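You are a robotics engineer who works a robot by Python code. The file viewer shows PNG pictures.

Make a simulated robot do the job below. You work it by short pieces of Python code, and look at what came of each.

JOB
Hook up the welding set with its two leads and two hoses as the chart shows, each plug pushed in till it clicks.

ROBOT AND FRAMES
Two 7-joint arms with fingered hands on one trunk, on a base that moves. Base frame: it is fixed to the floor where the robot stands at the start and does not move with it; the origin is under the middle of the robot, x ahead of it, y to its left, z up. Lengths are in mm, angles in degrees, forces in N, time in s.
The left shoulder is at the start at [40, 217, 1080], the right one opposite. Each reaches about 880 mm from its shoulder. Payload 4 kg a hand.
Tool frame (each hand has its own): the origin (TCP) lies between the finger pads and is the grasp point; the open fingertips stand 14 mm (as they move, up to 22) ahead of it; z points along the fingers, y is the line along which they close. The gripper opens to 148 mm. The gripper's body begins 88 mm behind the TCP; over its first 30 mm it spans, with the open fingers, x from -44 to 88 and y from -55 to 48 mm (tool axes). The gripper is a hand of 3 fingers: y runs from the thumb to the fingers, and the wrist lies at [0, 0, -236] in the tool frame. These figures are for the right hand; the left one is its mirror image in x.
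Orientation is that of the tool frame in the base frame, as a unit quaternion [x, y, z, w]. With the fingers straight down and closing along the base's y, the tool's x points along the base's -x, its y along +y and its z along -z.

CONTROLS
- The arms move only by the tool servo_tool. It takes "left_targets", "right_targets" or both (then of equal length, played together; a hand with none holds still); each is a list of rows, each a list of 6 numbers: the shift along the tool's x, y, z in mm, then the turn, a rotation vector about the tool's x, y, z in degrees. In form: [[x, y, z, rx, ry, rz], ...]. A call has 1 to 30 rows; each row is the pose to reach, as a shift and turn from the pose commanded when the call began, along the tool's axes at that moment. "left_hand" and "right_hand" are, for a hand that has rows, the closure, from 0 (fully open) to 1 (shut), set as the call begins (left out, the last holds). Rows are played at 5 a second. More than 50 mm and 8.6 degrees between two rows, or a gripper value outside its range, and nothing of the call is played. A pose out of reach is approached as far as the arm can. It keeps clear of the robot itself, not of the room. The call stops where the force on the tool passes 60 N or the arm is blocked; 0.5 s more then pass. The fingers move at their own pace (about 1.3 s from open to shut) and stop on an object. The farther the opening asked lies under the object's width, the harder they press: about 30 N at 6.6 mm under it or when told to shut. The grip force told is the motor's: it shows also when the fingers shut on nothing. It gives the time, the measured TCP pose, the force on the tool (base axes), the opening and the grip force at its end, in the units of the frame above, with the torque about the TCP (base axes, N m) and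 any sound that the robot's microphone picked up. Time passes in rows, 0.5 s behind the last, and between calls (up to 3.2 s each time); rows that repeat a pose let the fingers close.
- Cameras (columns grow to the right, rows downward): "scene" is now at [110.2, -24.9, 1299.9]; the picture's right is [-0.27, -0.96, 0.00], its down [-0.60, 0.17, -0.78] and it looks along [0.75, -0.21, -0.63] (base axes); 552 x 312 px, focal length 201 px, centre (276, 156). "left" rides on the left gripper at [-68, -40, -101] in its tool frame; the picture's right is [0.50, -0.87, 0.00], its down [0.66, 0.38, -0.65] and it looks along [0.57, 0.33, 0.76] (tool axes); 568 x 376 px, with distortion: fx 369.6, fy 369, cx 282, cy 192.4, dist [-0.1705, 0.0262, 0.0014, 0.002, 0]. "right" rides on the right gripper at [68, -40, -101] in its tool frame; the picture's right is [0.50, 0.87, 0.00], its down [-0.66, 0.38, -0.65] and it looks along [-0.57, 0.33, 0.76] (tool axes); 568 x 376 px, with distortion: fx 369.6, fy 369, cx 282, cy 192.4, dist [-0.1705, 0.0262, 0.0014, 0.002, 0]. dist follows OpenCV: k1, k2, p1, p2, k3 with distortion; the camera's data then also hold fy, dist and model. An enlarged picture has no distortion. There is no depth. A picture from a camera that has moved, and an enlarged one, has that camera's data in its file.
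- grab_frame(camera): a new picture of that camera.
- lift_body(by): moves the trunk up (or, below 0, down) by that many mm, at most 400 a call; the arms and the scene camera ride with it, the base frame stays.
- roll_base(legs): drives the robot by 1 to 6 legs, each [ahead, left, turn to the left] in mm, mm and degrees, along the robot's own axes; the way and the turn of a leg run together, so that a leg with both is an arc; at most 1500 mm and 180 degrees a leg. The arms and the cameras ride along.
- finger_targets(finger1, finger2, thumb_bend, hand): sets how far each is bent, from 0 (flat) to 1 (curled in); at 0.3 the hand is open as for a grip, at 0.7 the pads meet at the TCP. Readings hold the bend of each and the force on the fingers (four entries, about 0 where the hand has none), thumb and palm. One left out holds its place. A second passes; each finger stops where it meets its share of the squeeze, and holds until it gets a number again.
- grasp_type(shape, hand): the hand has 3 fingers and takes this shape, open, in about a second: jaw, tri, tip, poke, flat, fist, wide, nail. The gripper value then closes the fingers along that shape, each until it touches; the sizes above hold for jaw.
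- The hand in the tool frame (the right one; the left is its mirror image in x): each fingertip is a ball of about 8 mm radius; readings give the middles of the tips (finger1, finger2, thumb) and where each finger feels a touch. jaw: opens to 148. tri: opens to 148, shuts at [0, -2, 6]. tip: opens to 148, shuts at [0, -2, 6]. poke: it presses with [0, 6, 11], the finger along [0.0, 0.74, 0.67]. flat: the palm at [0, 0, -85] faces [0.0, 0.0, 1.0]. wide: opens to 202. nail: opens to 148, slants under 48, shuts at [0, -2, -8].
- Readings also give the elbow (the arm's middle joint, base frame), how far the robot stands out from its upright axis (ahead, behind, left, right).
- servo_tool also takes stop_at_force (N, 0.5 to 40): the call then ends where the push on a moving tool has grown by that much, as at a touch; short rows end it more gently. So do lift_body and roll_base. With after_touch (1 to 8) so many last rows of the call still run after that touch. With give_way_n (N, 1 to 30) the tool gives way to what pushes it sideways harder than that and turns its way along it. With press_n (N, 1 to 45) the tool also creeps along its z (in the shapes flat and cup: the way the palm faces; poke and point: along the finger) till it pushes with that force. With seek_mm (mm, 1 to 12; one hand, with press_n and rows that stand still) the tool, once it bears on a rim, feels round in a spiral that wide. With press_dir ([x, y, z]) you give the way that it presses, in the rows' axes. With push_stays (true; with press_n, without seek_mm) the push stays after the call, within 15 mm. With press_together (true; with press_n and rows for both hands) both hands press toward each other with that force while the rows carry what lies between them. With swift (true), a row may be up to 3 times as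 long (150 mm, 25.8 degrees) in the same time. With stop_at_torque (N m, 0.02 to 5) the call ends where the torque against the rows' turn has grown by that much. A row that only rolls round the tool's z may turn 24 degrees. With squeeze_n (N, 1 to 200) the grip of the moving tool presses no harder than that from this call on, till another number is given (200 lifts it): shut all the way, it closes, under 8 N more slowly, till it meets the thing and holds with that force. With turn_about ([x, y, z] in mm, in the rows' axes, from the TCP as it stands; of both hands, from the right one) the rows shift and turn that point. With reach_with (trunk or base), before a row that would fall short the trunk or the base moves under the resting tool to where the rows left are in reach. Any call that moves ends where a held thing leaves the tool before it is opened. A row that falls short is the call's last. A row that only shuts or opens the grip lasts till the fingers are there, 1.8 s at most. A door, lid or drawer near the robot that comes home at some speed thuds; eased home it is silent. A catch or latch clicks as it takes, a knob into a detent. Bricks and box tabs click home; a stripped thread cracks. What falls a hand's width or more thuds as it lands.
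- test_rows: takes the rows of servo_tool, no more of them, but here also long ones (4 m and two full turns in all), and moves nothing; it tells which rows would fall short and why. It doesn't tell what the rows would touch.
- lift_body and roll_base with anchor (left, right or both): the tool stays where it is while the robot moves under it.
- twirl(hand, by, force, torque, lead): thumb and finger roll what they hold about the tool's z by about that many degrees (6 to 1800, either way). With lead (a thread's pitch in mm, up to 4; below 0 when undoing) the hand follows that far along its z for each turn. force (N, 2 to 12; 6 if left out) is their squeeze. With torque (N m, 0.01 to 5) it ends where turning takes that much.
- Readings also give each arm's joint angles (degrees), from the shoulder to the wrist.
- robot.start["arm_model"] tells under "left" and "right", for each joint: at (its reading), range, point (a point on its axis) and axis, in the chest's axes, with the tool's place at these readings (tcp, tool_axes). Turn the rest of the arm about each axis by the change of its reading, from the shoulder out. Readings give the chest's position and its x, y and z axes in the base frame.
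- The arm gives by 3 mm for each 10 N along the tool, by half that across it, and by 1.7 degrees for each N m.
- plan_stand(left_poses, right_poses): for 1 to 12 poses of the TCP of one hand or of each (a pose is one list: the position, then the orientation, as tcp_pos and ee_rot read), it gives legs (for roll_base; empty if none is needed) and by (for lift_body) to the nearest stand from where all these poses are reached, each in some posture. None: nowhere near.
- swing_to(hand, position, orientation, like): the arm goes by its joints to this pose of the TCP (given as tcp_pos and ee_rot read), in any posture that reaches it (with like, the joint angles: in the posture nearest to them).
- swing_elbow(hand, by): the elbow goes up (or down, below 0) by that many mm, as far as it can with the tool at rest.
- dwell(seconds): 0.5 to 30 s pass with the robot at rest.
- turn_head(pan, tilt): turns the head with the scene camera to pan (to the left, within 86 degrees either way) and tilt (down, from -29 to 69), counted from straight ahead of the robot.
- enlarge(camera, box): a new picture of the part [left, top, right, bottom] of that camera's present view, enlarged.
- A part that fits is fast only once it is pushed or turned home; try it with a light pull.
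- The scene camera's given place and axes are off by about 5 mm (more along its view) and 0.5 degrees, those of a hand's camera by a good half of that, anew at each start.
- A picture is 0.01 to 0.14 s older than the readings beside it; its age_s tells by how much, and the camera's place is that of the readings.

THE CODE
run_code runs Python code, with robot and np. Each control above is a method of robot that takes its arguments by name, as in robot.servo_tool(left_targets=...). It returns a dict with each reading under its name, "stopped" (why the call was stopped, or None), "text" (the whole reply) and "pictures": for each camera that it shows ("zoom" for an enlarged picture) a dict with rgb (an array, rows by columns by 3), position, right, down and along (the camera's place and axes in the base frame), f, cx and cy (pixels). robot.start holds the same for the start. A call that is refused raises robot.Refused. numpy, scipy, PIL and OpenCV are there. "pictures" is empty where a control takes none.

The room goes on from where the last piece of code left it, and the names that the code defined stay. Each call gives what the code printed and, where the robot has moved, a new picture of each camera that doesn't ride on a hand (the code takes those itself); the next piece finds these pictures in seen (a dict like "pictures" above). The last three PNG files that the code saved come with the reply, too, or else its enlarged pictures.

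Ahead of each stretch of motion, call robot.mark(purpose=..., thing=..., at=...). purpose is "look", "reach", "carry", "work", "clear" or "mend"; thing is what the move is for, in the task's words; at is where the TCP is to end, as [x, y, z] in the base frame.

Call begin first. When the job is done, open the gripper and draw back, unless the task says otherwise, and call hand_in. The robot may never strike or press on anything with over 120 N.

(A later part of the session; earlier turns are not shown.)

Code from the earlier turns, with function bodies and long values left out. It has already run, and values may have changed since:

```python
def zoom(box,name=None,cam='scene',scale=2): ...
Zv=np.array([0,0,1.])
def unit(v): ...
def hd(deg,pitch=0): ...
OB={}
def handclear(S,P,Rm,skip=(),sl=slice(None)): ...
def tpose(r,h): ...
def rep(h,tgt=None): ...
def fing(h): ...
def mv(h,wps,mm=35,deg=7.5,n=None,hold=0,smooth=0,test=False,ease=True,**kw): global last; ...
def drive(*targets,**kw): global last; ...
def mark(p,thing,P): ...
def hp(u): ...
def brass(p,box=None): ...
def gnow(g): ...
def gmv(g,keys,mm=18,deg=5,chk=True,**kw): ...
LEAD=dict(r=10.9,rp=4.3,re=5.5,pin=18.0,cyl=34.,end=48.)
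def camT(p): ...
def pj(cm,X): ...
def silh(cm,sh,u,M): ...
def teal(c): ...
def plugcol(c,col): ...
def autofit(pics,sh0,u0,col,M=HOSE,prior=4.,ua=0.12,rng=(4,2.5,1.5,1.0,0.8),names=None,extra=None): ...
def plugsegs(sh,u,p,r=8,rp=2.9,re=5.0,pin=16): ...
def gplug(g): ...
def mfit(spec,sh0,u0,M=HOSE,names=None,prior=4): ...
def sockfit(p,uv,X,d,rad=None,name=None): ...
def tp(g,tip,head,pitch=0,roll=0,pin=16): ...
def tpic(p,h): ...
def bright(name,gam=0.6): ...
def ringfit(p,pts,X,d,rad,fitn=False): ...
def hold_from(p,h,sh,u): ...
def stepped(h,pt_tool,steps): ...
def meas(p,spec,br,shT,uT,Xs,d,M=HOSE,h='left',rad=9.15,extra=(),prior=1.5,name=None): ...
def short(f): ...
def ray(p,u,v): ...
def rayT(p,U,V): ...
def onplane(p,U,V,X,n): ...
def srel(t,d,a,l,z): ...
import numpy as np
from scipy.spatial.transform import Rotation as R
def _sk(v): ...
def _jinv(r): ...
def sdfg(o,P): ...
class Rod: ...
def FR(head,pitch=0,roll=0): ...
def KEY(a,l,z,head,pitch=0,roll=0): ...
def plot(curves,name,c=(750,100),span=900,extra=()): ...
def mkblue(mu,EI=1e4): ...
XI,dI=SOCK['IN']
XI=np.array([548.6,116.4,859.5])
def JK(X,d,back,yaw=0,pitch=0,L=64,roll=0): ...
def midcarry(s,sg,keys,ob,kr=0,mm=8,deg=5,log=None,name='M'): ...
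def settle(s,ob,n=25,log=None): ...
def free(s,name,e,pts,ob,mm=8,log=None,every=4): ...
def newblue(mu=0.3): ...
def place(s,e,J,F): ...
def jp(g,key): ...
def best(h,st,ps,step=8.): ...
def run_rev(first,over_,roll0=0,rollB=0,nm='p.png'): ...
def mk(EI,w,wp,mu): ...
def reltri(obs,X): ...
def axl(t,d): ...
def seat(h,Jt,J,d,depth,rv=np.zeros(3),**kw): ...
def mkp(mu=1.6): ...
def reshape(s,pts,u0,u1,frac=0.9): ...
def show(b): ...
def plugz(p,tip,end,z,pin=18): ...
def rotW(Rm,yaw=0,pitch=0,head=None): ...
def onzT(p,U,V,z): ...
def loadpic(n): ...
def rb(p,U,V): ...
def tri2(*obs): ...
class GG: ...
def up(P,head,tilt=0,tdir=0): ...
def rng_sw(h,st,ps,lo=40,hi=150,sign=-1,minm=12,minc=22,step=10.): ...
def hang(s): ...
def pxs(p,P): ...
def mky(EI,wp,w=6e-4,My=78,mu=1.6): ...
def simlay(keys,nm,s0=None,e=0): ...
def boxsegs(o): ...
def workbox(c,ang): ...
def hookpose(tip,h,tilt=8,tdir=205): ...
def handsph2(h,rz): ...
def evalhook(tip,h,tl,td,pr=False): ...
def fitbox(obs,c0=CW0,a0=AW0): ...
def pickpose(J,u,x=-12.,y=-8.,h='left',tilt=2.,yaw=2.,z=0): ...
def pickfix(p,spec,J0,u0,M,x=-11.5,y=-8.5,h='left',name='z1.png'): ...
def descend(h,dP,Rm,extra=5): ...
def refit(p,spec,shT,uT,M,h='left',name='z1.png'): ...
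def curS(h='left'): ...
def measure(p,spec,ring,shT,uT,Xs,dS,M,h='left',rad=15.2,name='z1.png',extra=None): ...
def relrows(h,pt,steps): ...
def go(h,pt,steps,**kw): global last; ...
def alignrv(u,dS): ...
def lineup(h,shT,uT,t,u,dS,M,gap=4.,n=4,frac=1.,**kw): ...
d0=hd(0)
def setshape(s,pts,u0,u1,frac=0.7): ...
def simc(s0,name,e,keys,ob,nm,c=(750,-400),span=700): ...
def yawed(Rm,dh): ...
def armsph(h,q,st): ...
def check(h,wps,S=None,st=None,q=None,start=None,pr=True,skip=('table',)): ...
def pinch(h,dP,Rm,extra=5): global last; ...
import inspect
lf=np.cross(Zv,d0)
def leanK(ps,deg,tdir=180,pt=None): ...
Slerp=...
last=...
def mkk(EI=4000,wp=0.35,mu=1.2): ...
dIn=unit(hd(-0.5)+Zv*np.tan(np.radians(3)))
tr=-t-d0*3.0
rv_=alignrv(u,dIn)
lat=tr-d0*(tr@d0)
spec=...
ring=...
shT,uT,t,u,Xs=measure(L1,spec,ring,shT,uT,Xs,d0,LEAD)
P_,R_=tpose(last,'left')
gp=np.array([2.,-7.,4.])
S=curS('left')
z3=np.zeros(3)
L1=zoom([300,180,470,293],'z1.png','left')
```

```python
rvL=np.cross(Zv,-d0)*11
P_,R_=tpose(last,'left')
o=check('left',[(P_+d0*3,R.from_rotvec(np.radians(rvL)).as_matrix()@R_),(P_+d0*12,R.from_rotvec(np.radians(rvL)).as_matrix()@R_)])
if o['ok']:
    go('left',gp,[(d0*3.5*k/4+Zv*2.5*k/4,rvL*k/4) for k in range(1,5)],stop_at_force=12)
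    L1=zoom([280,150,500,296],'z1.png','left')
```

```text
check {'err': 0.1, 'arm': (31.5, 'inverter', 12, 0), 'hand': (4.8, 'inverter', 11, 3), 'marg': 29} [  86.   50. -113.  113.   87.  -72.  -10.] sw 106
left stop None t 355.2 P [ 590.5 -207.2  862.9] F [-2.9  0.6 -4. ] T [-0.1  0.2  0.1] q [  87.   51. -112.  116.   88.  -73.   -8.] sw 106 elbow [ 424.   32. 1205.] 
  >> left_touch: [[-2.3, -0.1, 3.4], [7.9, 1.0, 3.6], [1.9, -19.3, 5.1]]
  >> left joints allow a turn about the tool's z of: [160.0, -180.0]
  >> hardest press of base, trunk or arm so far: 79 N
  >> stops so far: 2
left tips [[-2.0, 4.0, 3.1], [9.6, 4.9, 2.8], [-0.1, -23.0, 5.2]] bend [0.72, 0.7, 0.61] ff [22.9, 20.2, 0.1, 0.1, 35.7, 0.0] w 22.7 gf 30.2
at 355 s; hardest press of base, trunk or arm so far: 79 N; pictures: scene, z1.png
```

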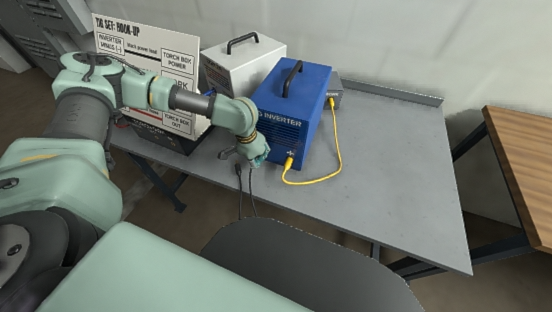

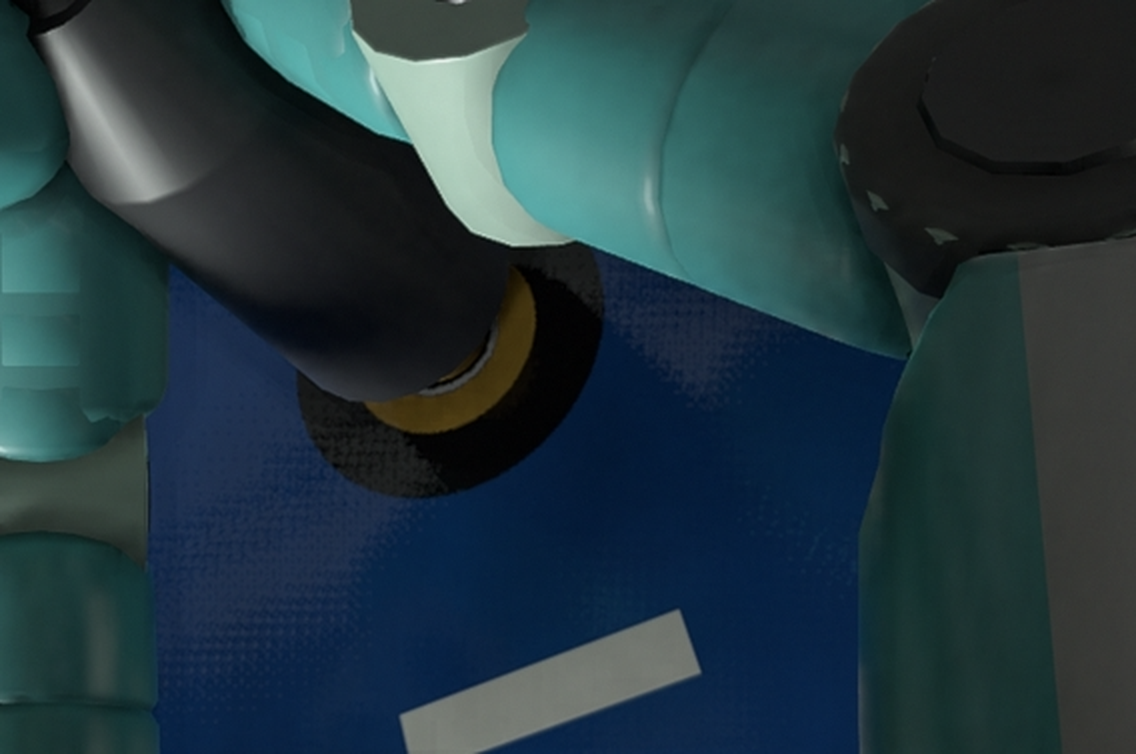

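```python
P_,R_=tpose(last,'left')
mark('work','black lead plug into INVERTER MINUS',P_+d0*9)
go('left',gp,[(d0*k-Zv*min(1,k/9),z3) for k in (3,6,9,12,15,18,21,23)],stop_at_force=25)
print(last.get('heard'))
L1=zoom([280,150,500,296],'z1.png','left')
```

```text
left stop stopped in row 8 (left hand): the force on the tool changed by as much as was asked; the commanded pose now lies on the row's line, as far along as the tool got t 357.3 P [ 596.5 -207.4  860.4] F [-11.    3.    4.3] T [0.1 0.1 0.2] q [  87.   50. -112.  113.   90.  -73.  -10.] sw 106 elbow [ 427.   29. 1204.] 
  >> left_touch: [[-1.8, 3.1, 2.0], [4.0, 3.8, 2.1], [0.6, -17.7, 4.2]]
  >> left joints allow a turn about the tool's z of: [160.0, -180.0]
  >> hardest press of base, trunk or arm so far: 79 N
  >> stops so far: 2
  >> stopped in row 8 (left hand): the force on the tool changed by as much as was asked; the commanded pose now lies on the row's line, as far along as the tool got
left tips [[-4.3, 6.4, 1.7], [5.4, 6.9, 2.4], [0.4, -22.6, 4.9]] bend [0.72, 0.71, 0.61] ff [29.6, 25.9, 0.0, 0.1, 32.4, 0.0] w 23.0 gf 29.9
None
at 357 s; hardest press of base, trunk or arm so far: 79 N; pictures: scene, z1.png
```

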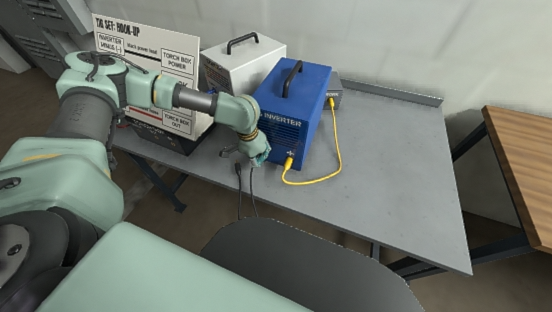

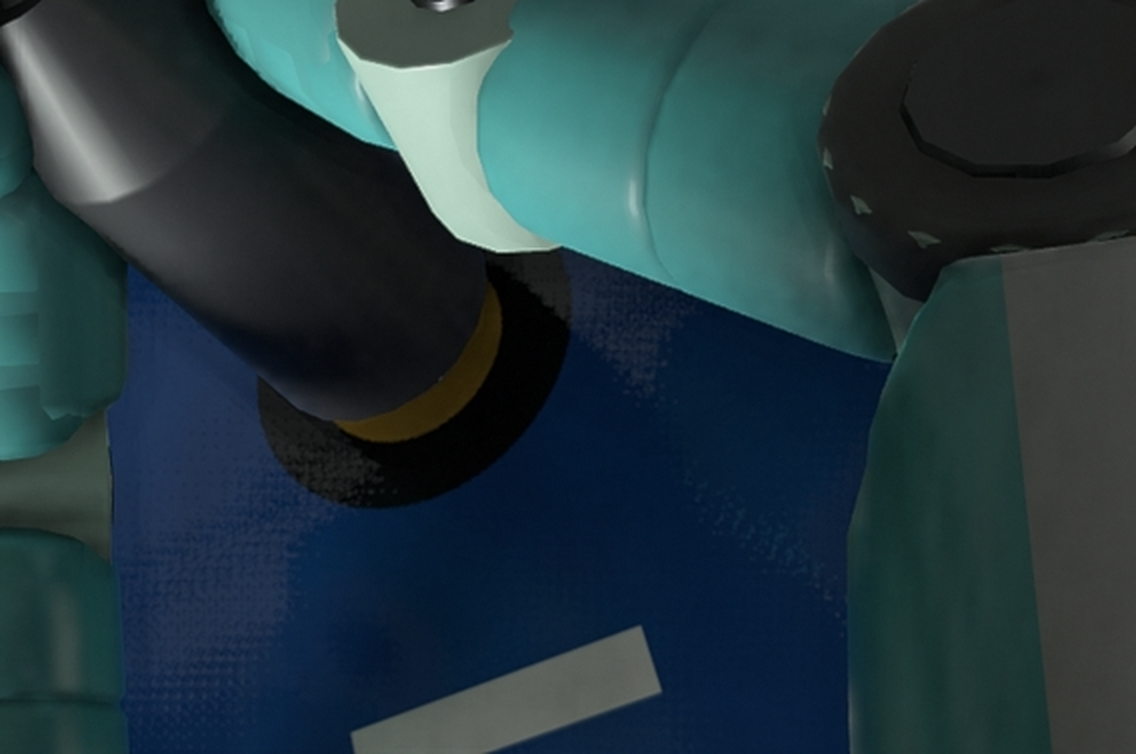

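```python
spec=dict(ring=[(85,203),(125,198),(160,178),(200,145),(228,110)],sh=[(310,414),(350,420),(400,408),(442,380),(470,340),(486,290),(485,262)],side=[(110,243),(180,305),(255,372)])
ring=[(259,400),(268,450),(305,490),(370,508),(440,494),(505,450),(550,390),(570,320),(566,270)]
a_,b_,t,u,Xs2=measure(L1,spec,ring,shT,unit(uT+[0,0,0.18]),Xs,d0,LEAD)
P_,R_=tpose(last,'left'); print(handclear(curS('left'),P_,R_)); print(last['left_contact_force'],last['left_torque'])
```

```text
fit res [0.0, 0.1, 0.0, 0.0, 0.1, 0.0, 0.1, 0.0, 0.2, 0.0, 0.1, 0.0, 0.1, 0.0, 0.1] sd [2.  0.8 1.2 0.  0. ]
sh [ 636.  -202.9  859.7] (359.5, 4.1) moved [-1.8 -1.4 -3.9]
shT [ 38.  -11.8   8. ] uT [0.983, -0.161, 0.085] J [-9.2 -4.   3.9]
ring [ 640.5 -202.9  860.7] (0.0, 0.0) rms 0.15
tip rel socket: along 13.5 left -0.2 up 0.3 | yaw -0.5 pitch 4.1
(6.7, 'inverter', 11)
[-9.4, 6.4, 4.3] [0.09, 0.11, 0.21]
at 357 s; hardest press of base, trunk or arm so far: 79 N; pictures: z1.png
```

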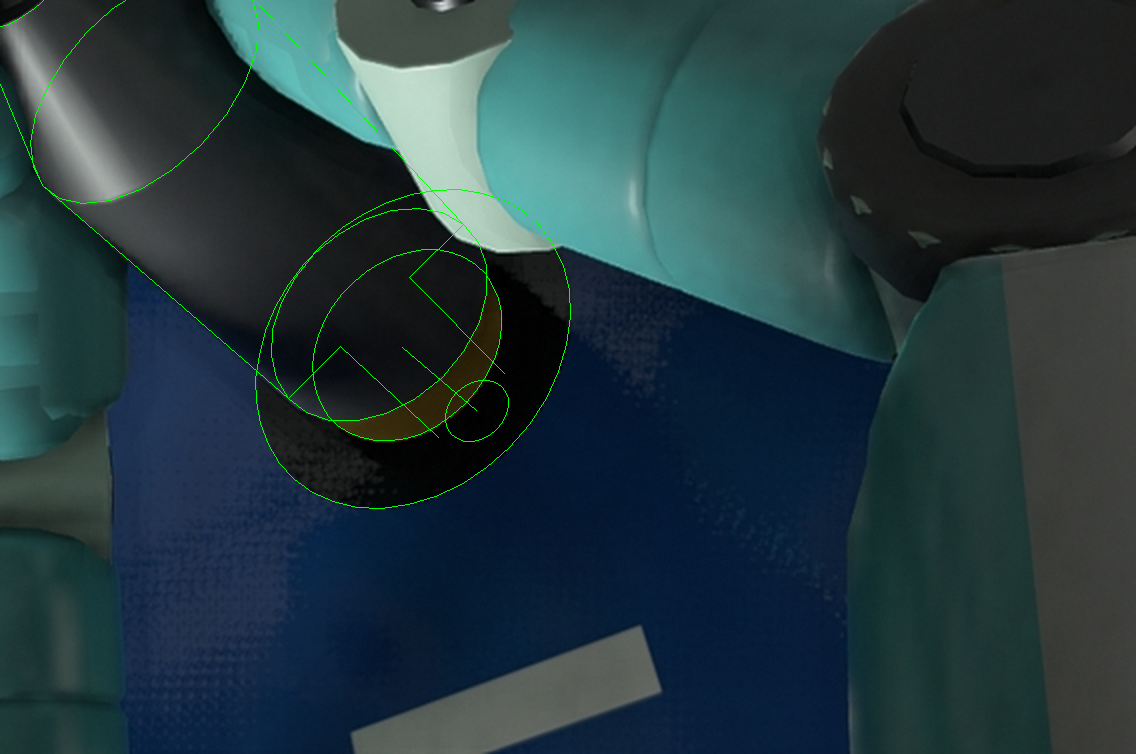

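```python
P_,R_=tpose(last,'left')
mark('work','black lead plug into INVERTER MINUS',P_+d0*5+Zv*3)
go('left',gp,[(Zv*2+lf*0.3,z3),(Zv*3.5+d0*1+lf*0.6,z3),(Zv*4.2+d0*4+lf*0.8,z3),(Zv*4.6+d0*7+lf*1,z3),(Zv*5+d0*10+lf*1.2,z3),(Zv*5.2+d0*13+lf*1.2,z3),(Zv*5.2+d0*15+lf*1.2,z3)],stop_at_force=20)
print(last.get('heard'))
L1=zoom([280,150,500,296],'z1.png','left')
```

```text
left stop None t 359.2 P [ 601.8 -205.8  862.9] F [-22.    0.3  -1.6] T [0.  0.1 0.3] q [  87.   49. -112.  110.   93.  -73.  -12.] sw 106 elbow [ 429.   22. 1205.] 
  >> left_touch: [[-2.2, 3.9, 2.9], [3.1, 5.0, 2.4], [1.0, -16.8, 4.0]]
  >> left joints allow a turn about the tool's z of: [150.0, -180.0]
  >> heard: snap
  >> hardest press of base, trunk or arm so far: 79 N
  >> stops so far: 2
left tips [[-4.1, 6.6, 2.5], [6.9, 7.9, 2.5], [-0.5, -20.8, 5.1]] bend [0.71, 0.71, 0.62] ff [32.5, 25.2, 0.0, 0.0, 30.7, 0.0] w 22.4 gf 29.9
snap
at 359 s; hardest press of base, trunk or arm so far: 79 N; pictures: scene, z1.png
```

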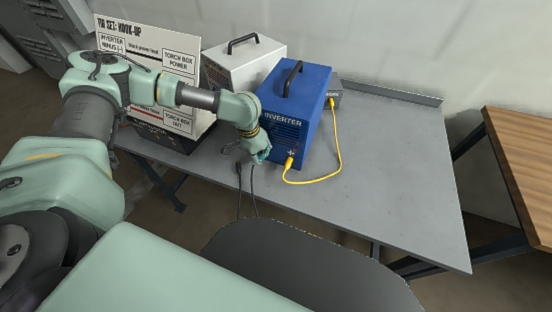

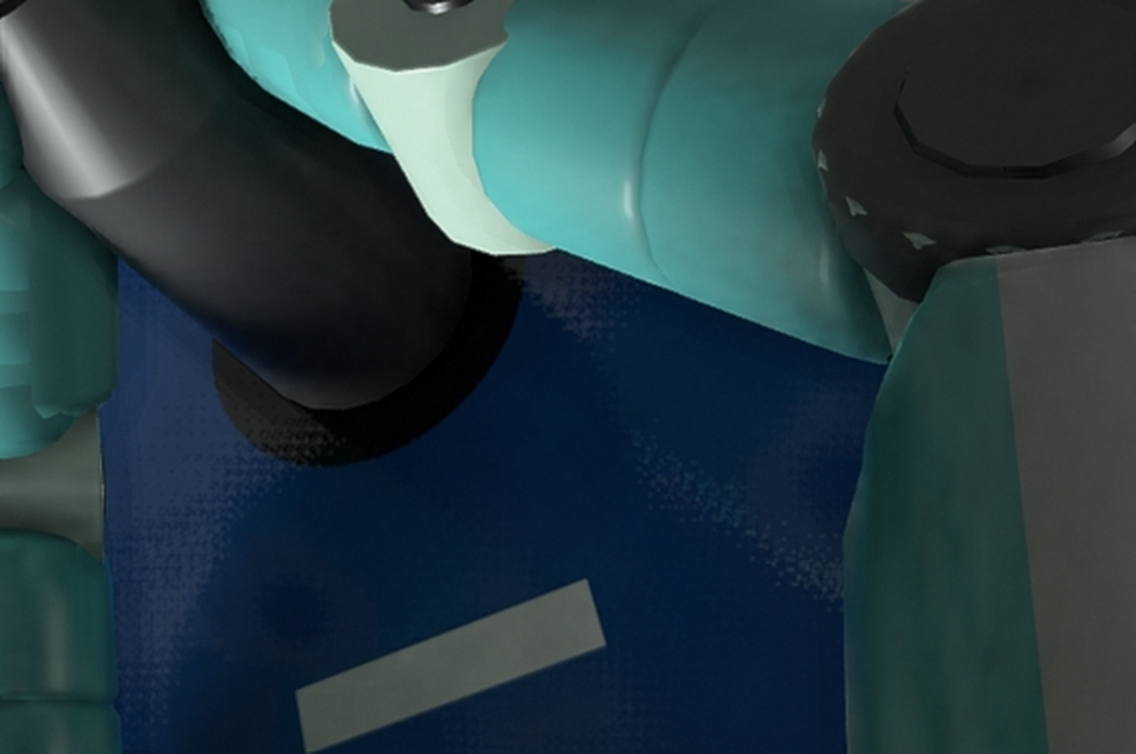

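```python
P_,R_=tpose(last,'left')
mark('work','black lead plug in MINUS: light pull check',P_-d0*4)
go('left',gp,[(-d0*k-Zv*k*0.18,z3) for k in (4,8,11.5,11.5,11.5)])
print(last.get('heard'))
L1=zoom([280,150,500,296],'z1.png','left')
p2=zoom([205,135,285,225],'z2.png','scene')
```

```text
left stop None t 360.2 P [ 600.9 -206.4  862.5] F [-4.9 -0.1  0.1] T [0.  0.1 0.1] q [  87.   50. -112.  112.   91.  -73.  -11.] sw 106 elbow [ 425.   29. 1204.] 
  >> left_mean force: [-5.81, 2.5, -0.15]
  >> left_touch: [[-0.9, 4.0, 2.6], [4.1, 4.8, 2.8], [0.9, -16.9, 3.3]]
  >> right_mean force: [-0.43, 0.28, -0.37]
  >> left joints allow a turn about the tool's z of: [160.0, -180.0]
  >> hardest press of base, trunk or arm so far: 79 N
  >> stops so far: 2
left tips [[-3.1, 6.0, 2.7], [6.7, 8.1, 2.0], [-0.5, -20.8, 5.1]] bend [0.72, 0.71, 0.62] ff [29.3, 26.0, 0.0, 0.0, 29.6, 0.1] w 22.5 gf 30.0
None
at 360 s; hardest press of base, trunk or arm so far: 79 N; pictures: scene, z1.png, z2.png
```

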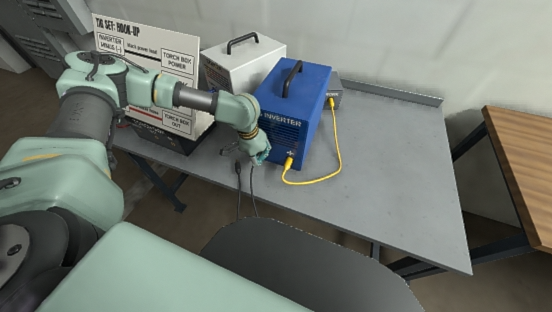

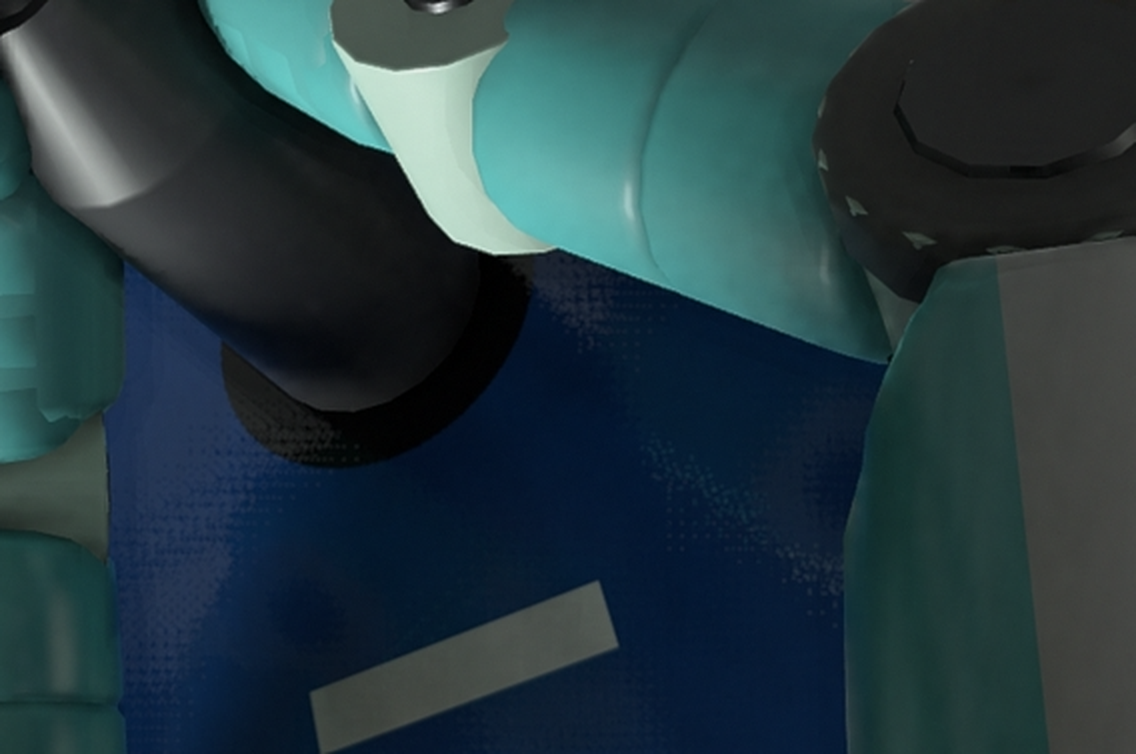

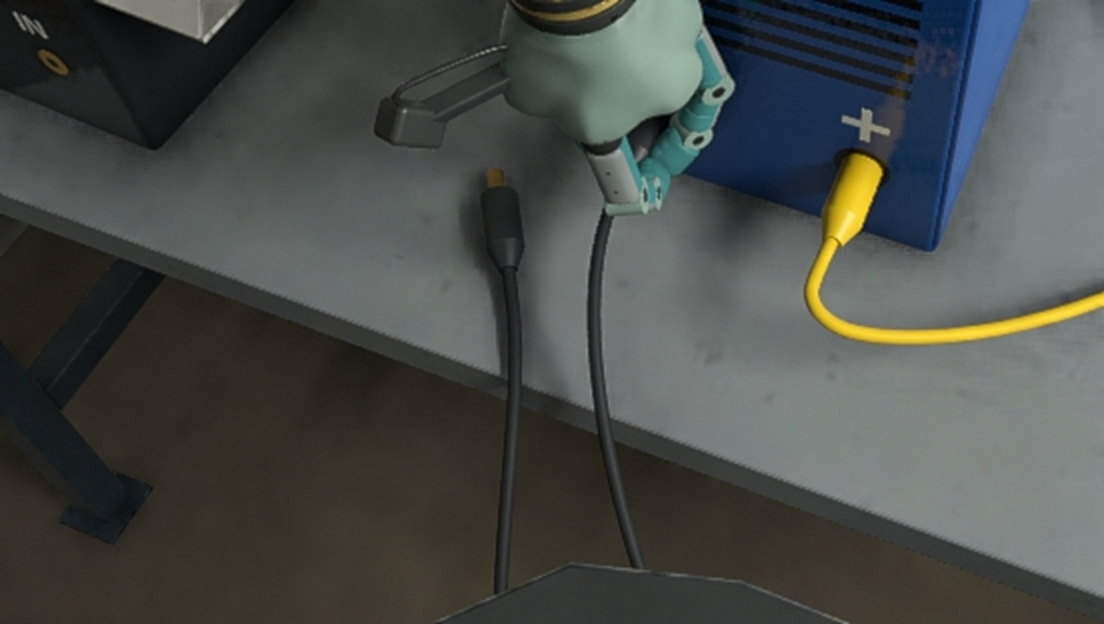

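```python
go('left',gp,[(-d0*k,z3) for k in (3,5.5,5.5,5.5)])
print(last.get('heard'))
L1=zoom([280,150,500,296],'z1.png','left')
p2=zoom([218,150,268,185],'z2.png','scene')
```

```text
left stop None t 361.3 P [ 599.5 -205.3  862.9] F [ 3.6 -1.5 -1.5] T [0.  0.1 0.1] q [  87.   50. -112.  113.   90.  -73.  -10.] sw 106 elbow [ 426.   30. 1206.] 
  >> left_mean force: [3.29, -2.04, -2.2]
  >> left_touch: [[0.5, 4.2, 1.8], [5.6, 4.0, 2.8], [1.4, -17.2, 5.2]]
  >> right_mean force: [-0.07, -0.04, -0.06]
  >> left joints allow a turn about the tool's z of: [160.0, -180.0]
  >> hardest press of base, trunk or arm so far: 79 N
  >> stops so far: 2
left tips [[-3.0, 6.6, 2.6], [8.6, 7.8, 2.6], [-0.5, -20.8, 5.1]] bend [0.72, 0.7, 0.62] ff [27.6, 27.0, 0.0, 0.0, 25.1, 0.0] w 22.5 gf 29.8
None
at 361 s; hardest press of base, trunk or arm so far: 79 N; pictures: scene, z1.png, z2.png
```

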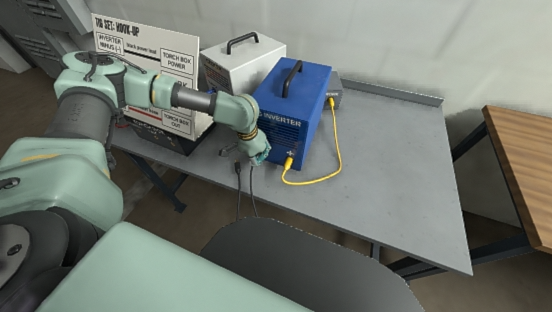

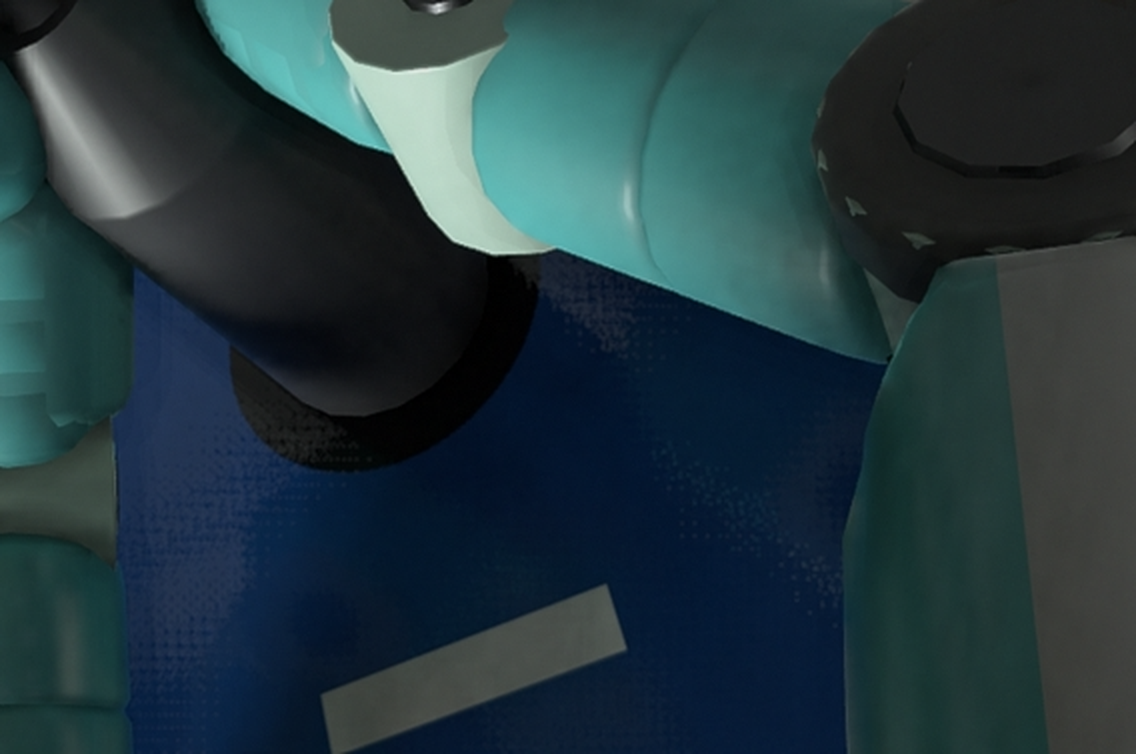

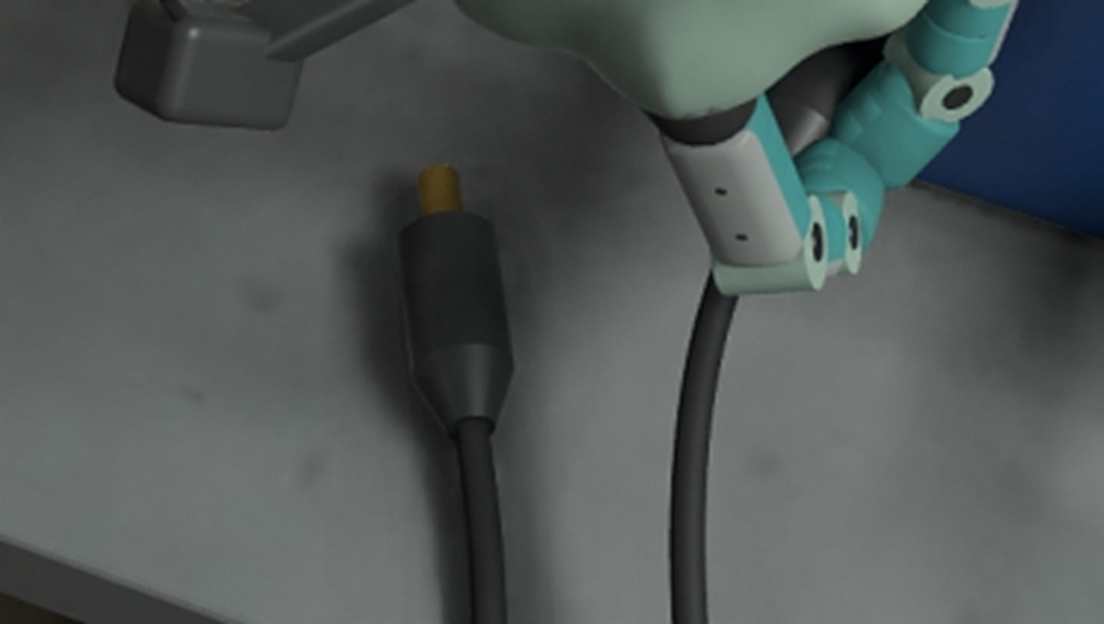

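```python
Jf,uf=plugz(p2,(438,170),(472,432),812.5)
spec=dict(ring=[(425,356),(460,345),(495,347)],sh=[(404,229),(430,215),(465,212),(488,219)],side=[(400,250),(410,360),(497,240),(512,355)],pin=[(420,185),(422,210),(459,180),(462,205)],tiprim=[(438,165)],rear=[(449,432),(495,425),(470,417)])
sh,uf=mfit([(p2,spec)],Jf+uf*48,uf,M=LEAD,names=['z1.png']); Jf=sh-48*uf; print(Jf)
XW=np.array([557.8,286.3,859.5]); print(dI,XI)
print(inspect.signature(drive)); print([k for k in OB])
```

```text
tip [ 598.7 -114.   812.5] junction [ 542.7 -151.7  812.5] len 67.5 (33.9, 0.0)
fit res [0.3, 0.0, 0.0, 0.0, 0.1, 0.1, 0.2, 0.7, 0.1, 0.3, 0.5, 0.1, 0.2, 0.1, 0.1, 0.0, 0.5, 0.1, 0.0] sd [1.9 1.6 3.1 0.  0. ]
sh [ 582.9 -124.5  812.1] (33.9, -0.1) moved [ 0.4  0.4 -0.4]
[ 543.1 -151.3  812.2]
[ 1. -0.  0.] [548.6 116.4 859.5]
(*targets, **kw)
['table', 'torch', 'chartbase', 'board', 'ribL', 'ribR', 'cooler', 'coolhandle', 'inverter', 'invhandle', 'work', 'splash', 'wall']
at 361 s; hardest press of base, trunk or arm so far: 79 N; pictures: z1.png
```

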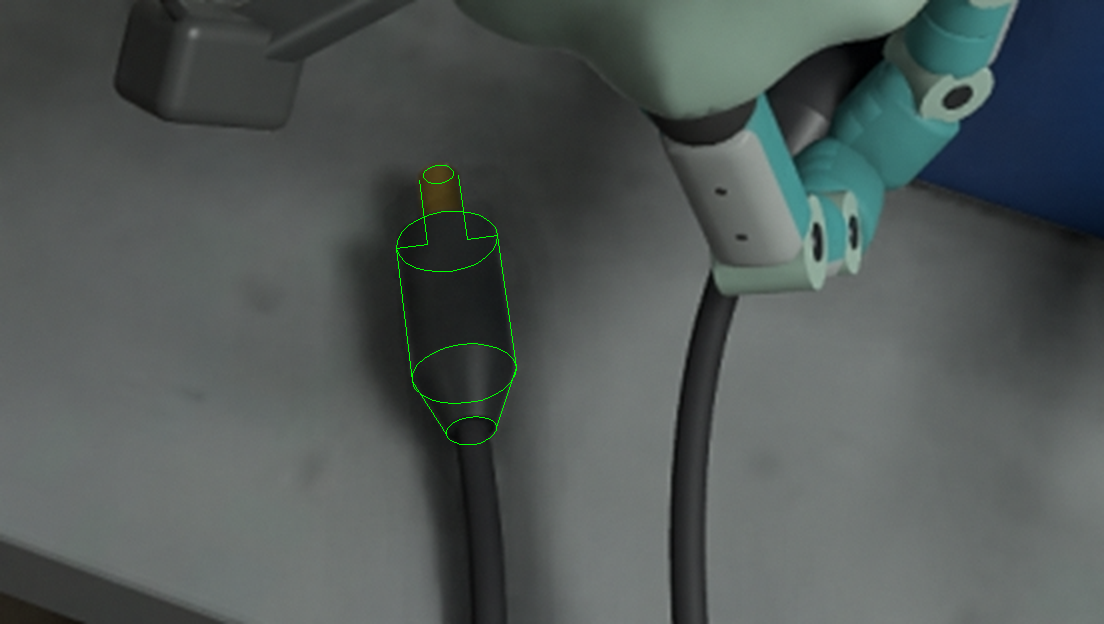

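```python
P_,R_=tpose(last,'left')
J=np.array([545.5,-149.6,812.5]); uh=hd(34.5)
pk=leanK(pickpose(J,uh,-14,-8.5,tilt=3,z=818),2,34.5+90,J); hv=(pk[0]+Zv*26,pk[1])
sl=Slerp([0,1],R.from_matrix([R_,hv[1]]))
rel=[(P_+d0*1,R_),(P_-d0*3-R_[:,2]*12,R_),(P_-d0*12-R_[:,2]*38,R_)]
way=[(np.array([568,-178,905.]),sl(0.5).as_matrix()),(hv[0]+[-2,3,30],sl(0.95).as_matrix()),hv]
o=check('left',rel+way+[pk])
if o['ok']:
    mark('clear','black lead plug in MINUS',rel[-1][0])
    last=robot.servo_tool(left_targets=relrows('left',z3,[(d0*1,z3),(d0*0.5,z3),(-d0*2-R_[:,2]*6,z3),(-d0*6-R_[:,2]*20,z3),(-d0*12-R_[:,2]*38,z3)]),left_hand=0.76)
    rep('left'); fing('left')
    L1=zoom([200,100,520,312],'z1.png','left')
    p2=zoom([218,150,268,185],'z2.png','scene')
    if not last['stopped'] and np.linalg.norm(last['left_contact_force'])<3 and last.get('heard') is None:
        o=check('left',way)
        if o['ok']:
            mark('reach','black lead plug (for TORCH BOX POWER)',hv[0])
            mv('left',way,mm=25,left_hand=0.70,stop_at_force=None) if False else mv('left',way,mm=25,left_hand=0.70)
            L2=zoom([200,60,470,239],'z2.png','left')
```

```text
check {'err': 0.3, 'arm': (40.0, 'inverter', 12, 0), 'hand': (1.3, 'inverter', 11, 0), 'marg': 25} [  84.   54. -117.  110.   91.  -71.   25.] sw 111
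left stop None t 362.9 P [ 577.9 -203.1  900.1] F [-0.2  0.   0.4] T [ 0.  0. -0.] q [  92.   53. -112.  120.   94.  -77.   -7.] sw 105 elbow [ 414.   41. 1226.] 
  >> left joints allow a turn about the tool's z of: [160.0, -180.0]
  >> hardest press of base, trunk or arm so far: 79 N
  >> stops so far: 2
left tips [[-21.8, 13.2, 5.4], [23.2, 13.5, 6.2], [0.0, -25.9, 6.0]] bend [0.61, 0.6, 0.6] ff [0.1, 0.0, 0.1, 0.1, 0.0, 0.0] w 36.5 gf 0.1
check {'err': 0.2, 'arm': (48.1, 'inverter', 12, 11), 'hand': (16.1, 'inverter', 11, 3), 'marg': 25} [  87.   55. -116.  112.   94.  -74.   25.] sw 109
left stop None t 365.4 P [ 562.7 -148.6  845.2] F [0.1 0.8 0.3] T [0. 0. 0.] q [  87.   56. -115.  113.   94.  -75.   26.] sw 109 elbow [ 396.   56. 1205.] err [1.  0.5 0.9] 0.11
  >> left joints allow a turn about the tool's z of: [190.0, -140.0]
  >> hardest press of base, trunk or arm so far: 79 N
  >> stops so far: 2
at 365 s; hardest press of base, trunk or arm so far: 79 N; pictures: scene, z1.png, z2.png
```

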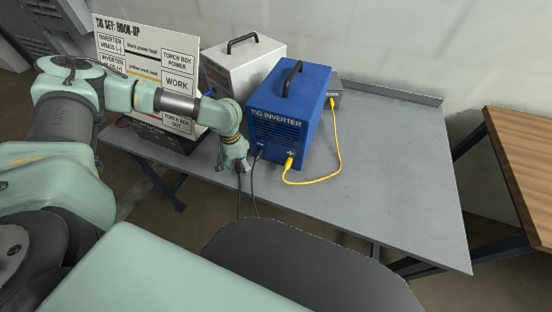

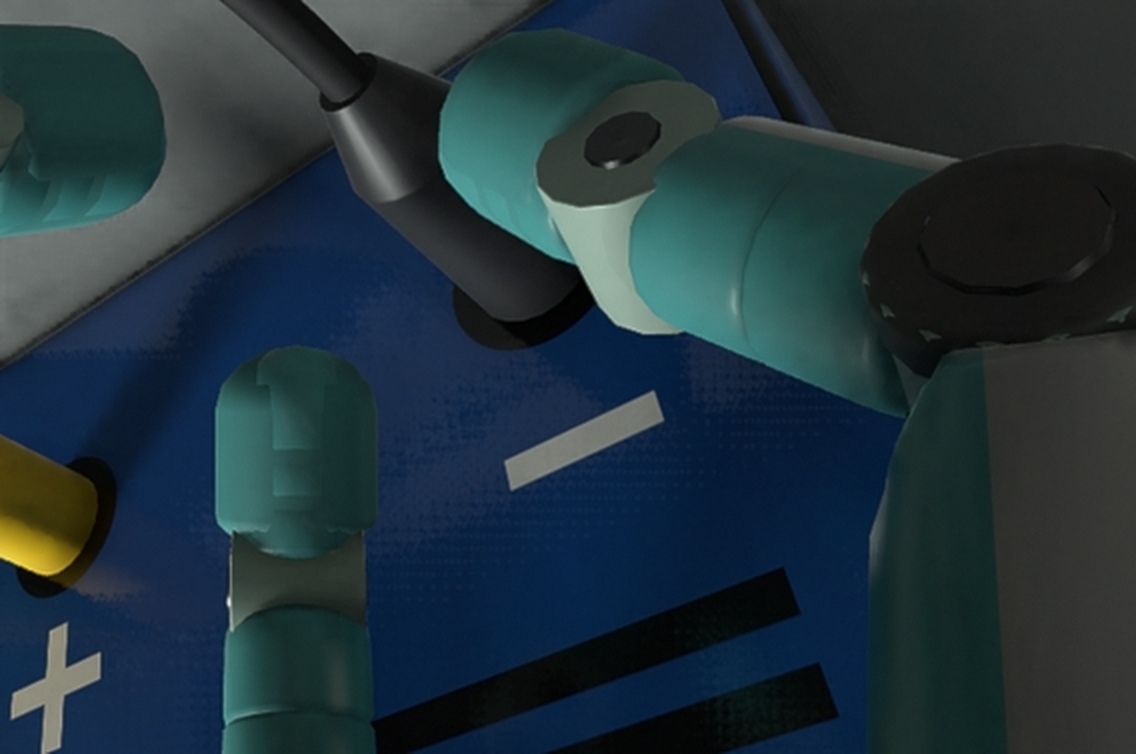

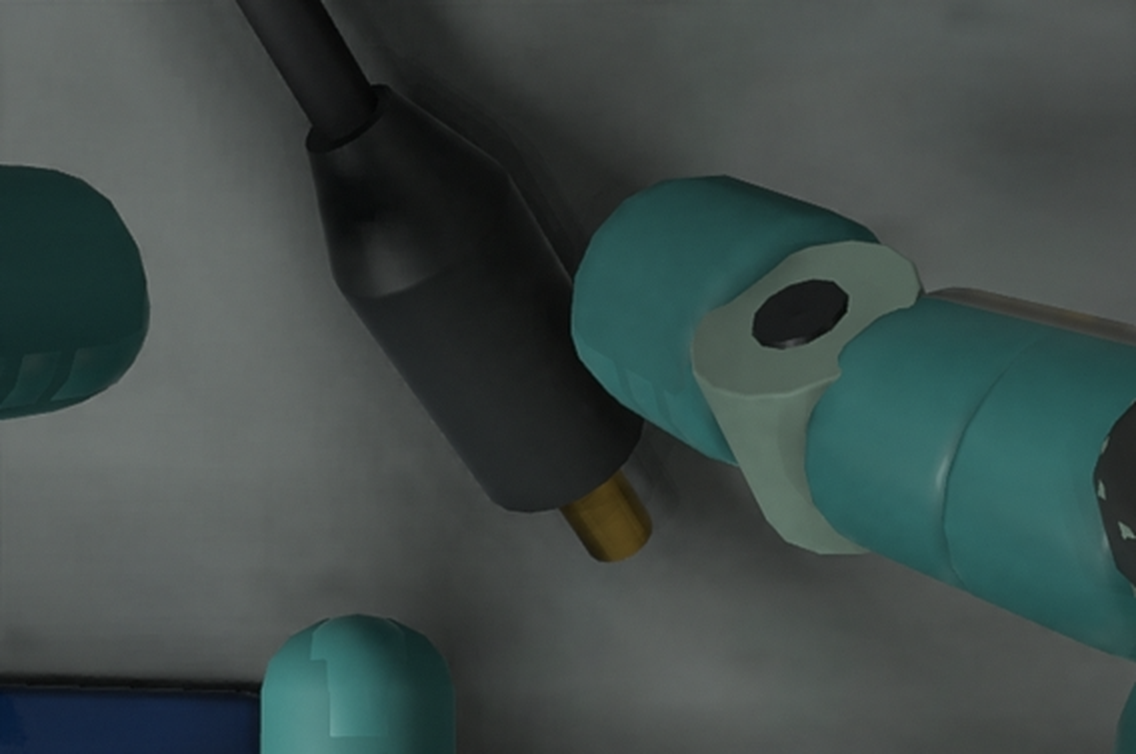

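```python
spec=dict(ring=[(352,297),(385,296),(420,283),(448,268)],sh=[(500,505),(525,512),(560,507),(595,491),(622,466),(639,435)],side=[(358,312),(420,402),(488,495),(520,192),(565,270)],pin=[(566,517),(588,550),(628,479),(646,510)],tiprim=[(610,562),(636,553),(650,533)],rear=[(307,146),(325,151),(355,137),(377,115),(382,87)])
dP,Rm,J2,uh2=pickfix(L2,spec,J,uh,LEAD,x=-14,y=-8.5)
p2=zoom([215,140,275,195],'z2.png','scene')
```

```text
fit res [0.1, 0.1, 0.1, 0.2, 0.1, 0.1, 0.0, 0.2, 0.0, 0.2, 0.2, 0.0, 0.1, 0.0, 0.0, 0.2, 0.2, 0.2, 0.1, 0.1, 0.0, 0.1, 0.1, 0.1, 0.1, 0.3, 0.3] sd [0.7 0.2 0.8 0.  0. ]
sh [ 586.5 -125.8  811.3] (34.2, 0.8) moved [ 1.5 -3.4 -1.2]
junction [ 546.8 -152.8  810.6] tool [-16.1  -8.1  34.6] move [  0.9  -1.5 -28.8] turn 2.6
at 365 s; hardest press of base, trunk or arm so far: 79 N; pictures: z1.png, z2.png
```

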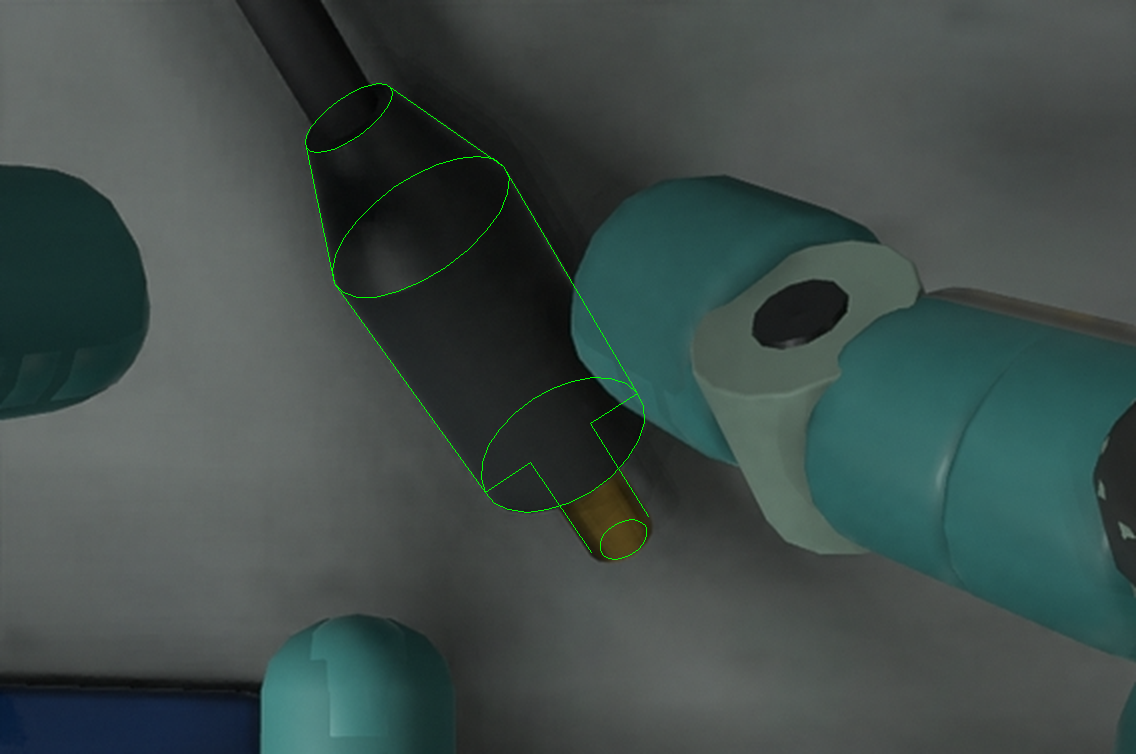

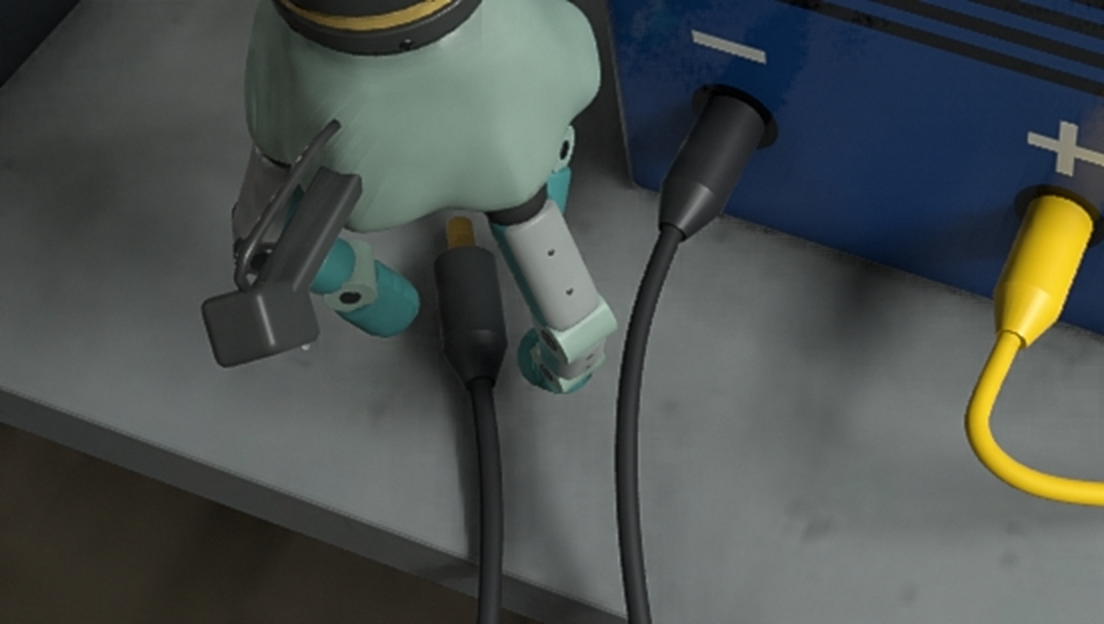

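```python
J=np.array([546.1,-152.8,812.5]); uh=hd(34.2)
pk=leanK(pickpose(J,uh,-14.5,-8.5,tilt=3.5,z=817.5),2,34.2+90,J)
P_,R_=tpose(last,'left'); dP=pk[0]-P_; print(dP)
o=check('left',[(pk[0]-Zv*4,pk[1])])
if o['ok']:
    mark('reach','black lead plug (for TORCH BOX POWER)',pk[0])
    pinch('left',dP,pk[1])
    L1=zoom([220,110,450,262],'z1.png','left')
```

```text
[  0.1  -3.5 -27.4]
check {'err': 0.2, 'arm': (44.0, 'inverter', 12, 2), 'hand': (14.2, 'inverter', 11, 2), 'marg': 32} [  82.   53. -115.  109.   90.  -71.   25.] sw 110
left stop stopped in row 7 (left hand): the force on the tool changed by as much as was asked; the commanded pose now lies on the row's line, as far along as the tool got t 367.6 P [ 562.5 -153.6  815.4] F [-0.6 -0.   0.2] T [-0.   0.  -0.1] q [  84.   54. -117.  111.   89.  -72.   27.] sw 111 elbow [ 404.   45. 1191.] err [-0.3 -1.5  2.6] 0.40
  >> left joints allow a turn about the tool's z of: [190.0, -140.0]
  >> hardest press of base, trunk or arm so far: 79 N
  >> stops so far: 2
  >> stopped in row 7 (left hand): the force on the tool changed by as much as was asked; the commanded pose now lies on the row's line, as far along as the tool got
[array([ 548.7, -180.2,  808.6]), array([ 593.3, -152.8,  811.9]), array([ 547. , -127.9,  808.6])]
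left stop None t 370.4 P [ 562.4 -153.5  815.3] F [ 0.1  0.  -0.5] T [-0. -0.  0.] q [  84.   54. -117.  111.   89.  -72.   27.] sw 111 elbow [ 404.   45. 1191.] 
  >> left_mean force: [0.13, 0.21, 0.38]
  >> left_touch: [-, -, [0.9, -17.2, 3.8]]
  >> right_mean force: [-0.06, 0.05, -0.06]
  >> left joints allow a turn about the tool's z of: [190.0, -140.0]
  >> hardest press of base, trunk or arm so far: 79 N
  >> stops so far: 2
left tips [[-2.0, 1.2, 2.0], [6.7, 4.7, 2.4], [0.3, -19.3, 3.7]] bend [0.73, 0.71, 0.62] ff [0.0, 0.1, 0.1, 0.0, 10.7, 0.1] w 19.4 gf 21.1
at 370 s; hardest press of base, trunk or arm so far: 79 N; pictures: scene, z1.png
```

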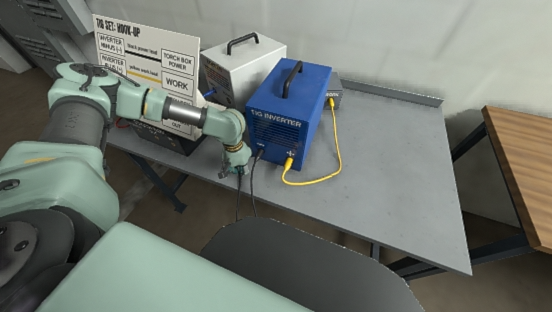

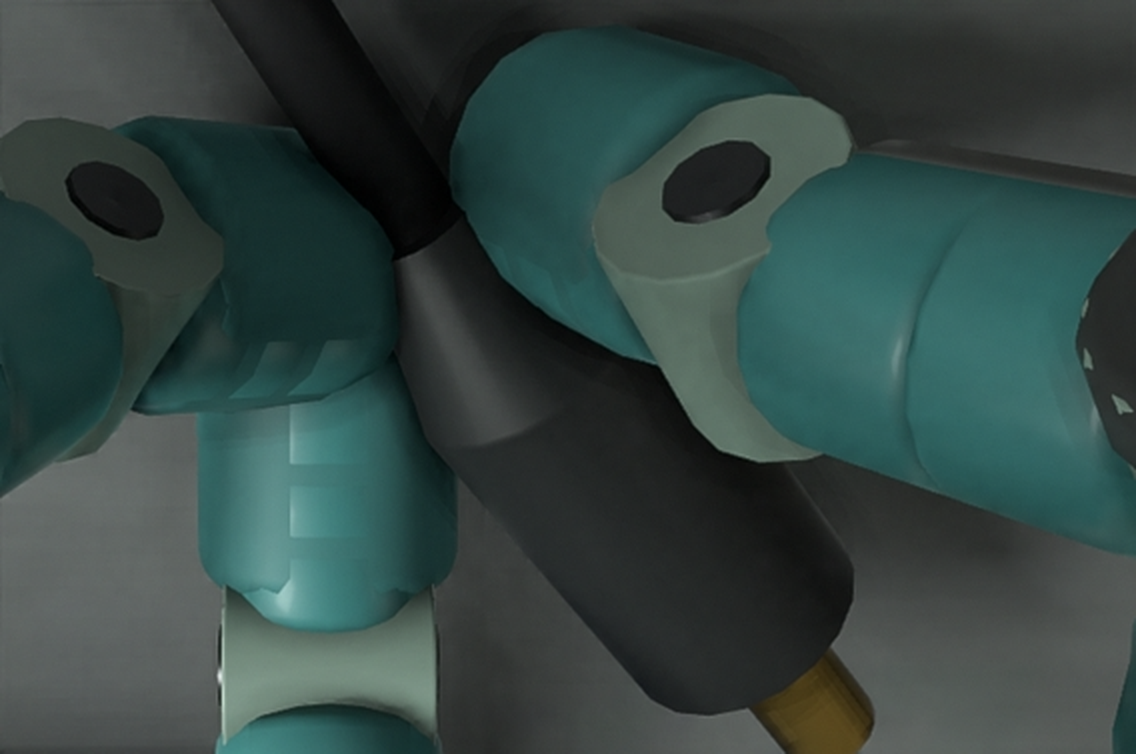

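```python
spec=dict(ring=[(440,447),(475,447),(520,433),(562,407)],sh=[(660,705),(700,714),(745,706),(790,683),(830,645),(852,595)],side=[(460,480),(560,596),(645,692),(795,478),(845,555)],pin=[(755,716),(785,748),(840,660),(868,698)],rear=[(398,260),(430,245),(462,215)])
P_,R_=tpose(last,'left')
shT,uT=refit(L1,spec,np.array([46,-11,4.]),unit(np.array([1,-.1,0])),LEAD,'left','z1.png')
sh=P_+R_@shT; uh=unit(R_@uT*[1,1,0]); J=sh-48*(R_@uT); print(J,hp(uh))
p2=zoom([215,140,275,195],'z2.png','scene')
```

```text
fit res [0.1, 0.0, 0.0, 0.0, 0.0, 0.0, 0.1, 0.0, 0.1, 0.0, 0.0, 0.0, 0.1, 0.1, 0.3, 0.3, 0.1, 0.3, 0.2, 0.1, 0.0, 0.0] sd [1.2 0.5 0.8 0.  0. ]
sh [ 593.5 -119.2  819.4] (39.2, 8.3) moved [-1.4  2.8  3. ]
shT [ 46.5 -14.    0.9] uT [0.99, -0.118, -0.082] J [-1.  -8.3  4.8]
[ 557.5 -146.9  810.2] (39.0, 0.0)
at 370 s; hardest press of base, trunk or arm so far: 79 N; pictures: z1.png, z2.png
```

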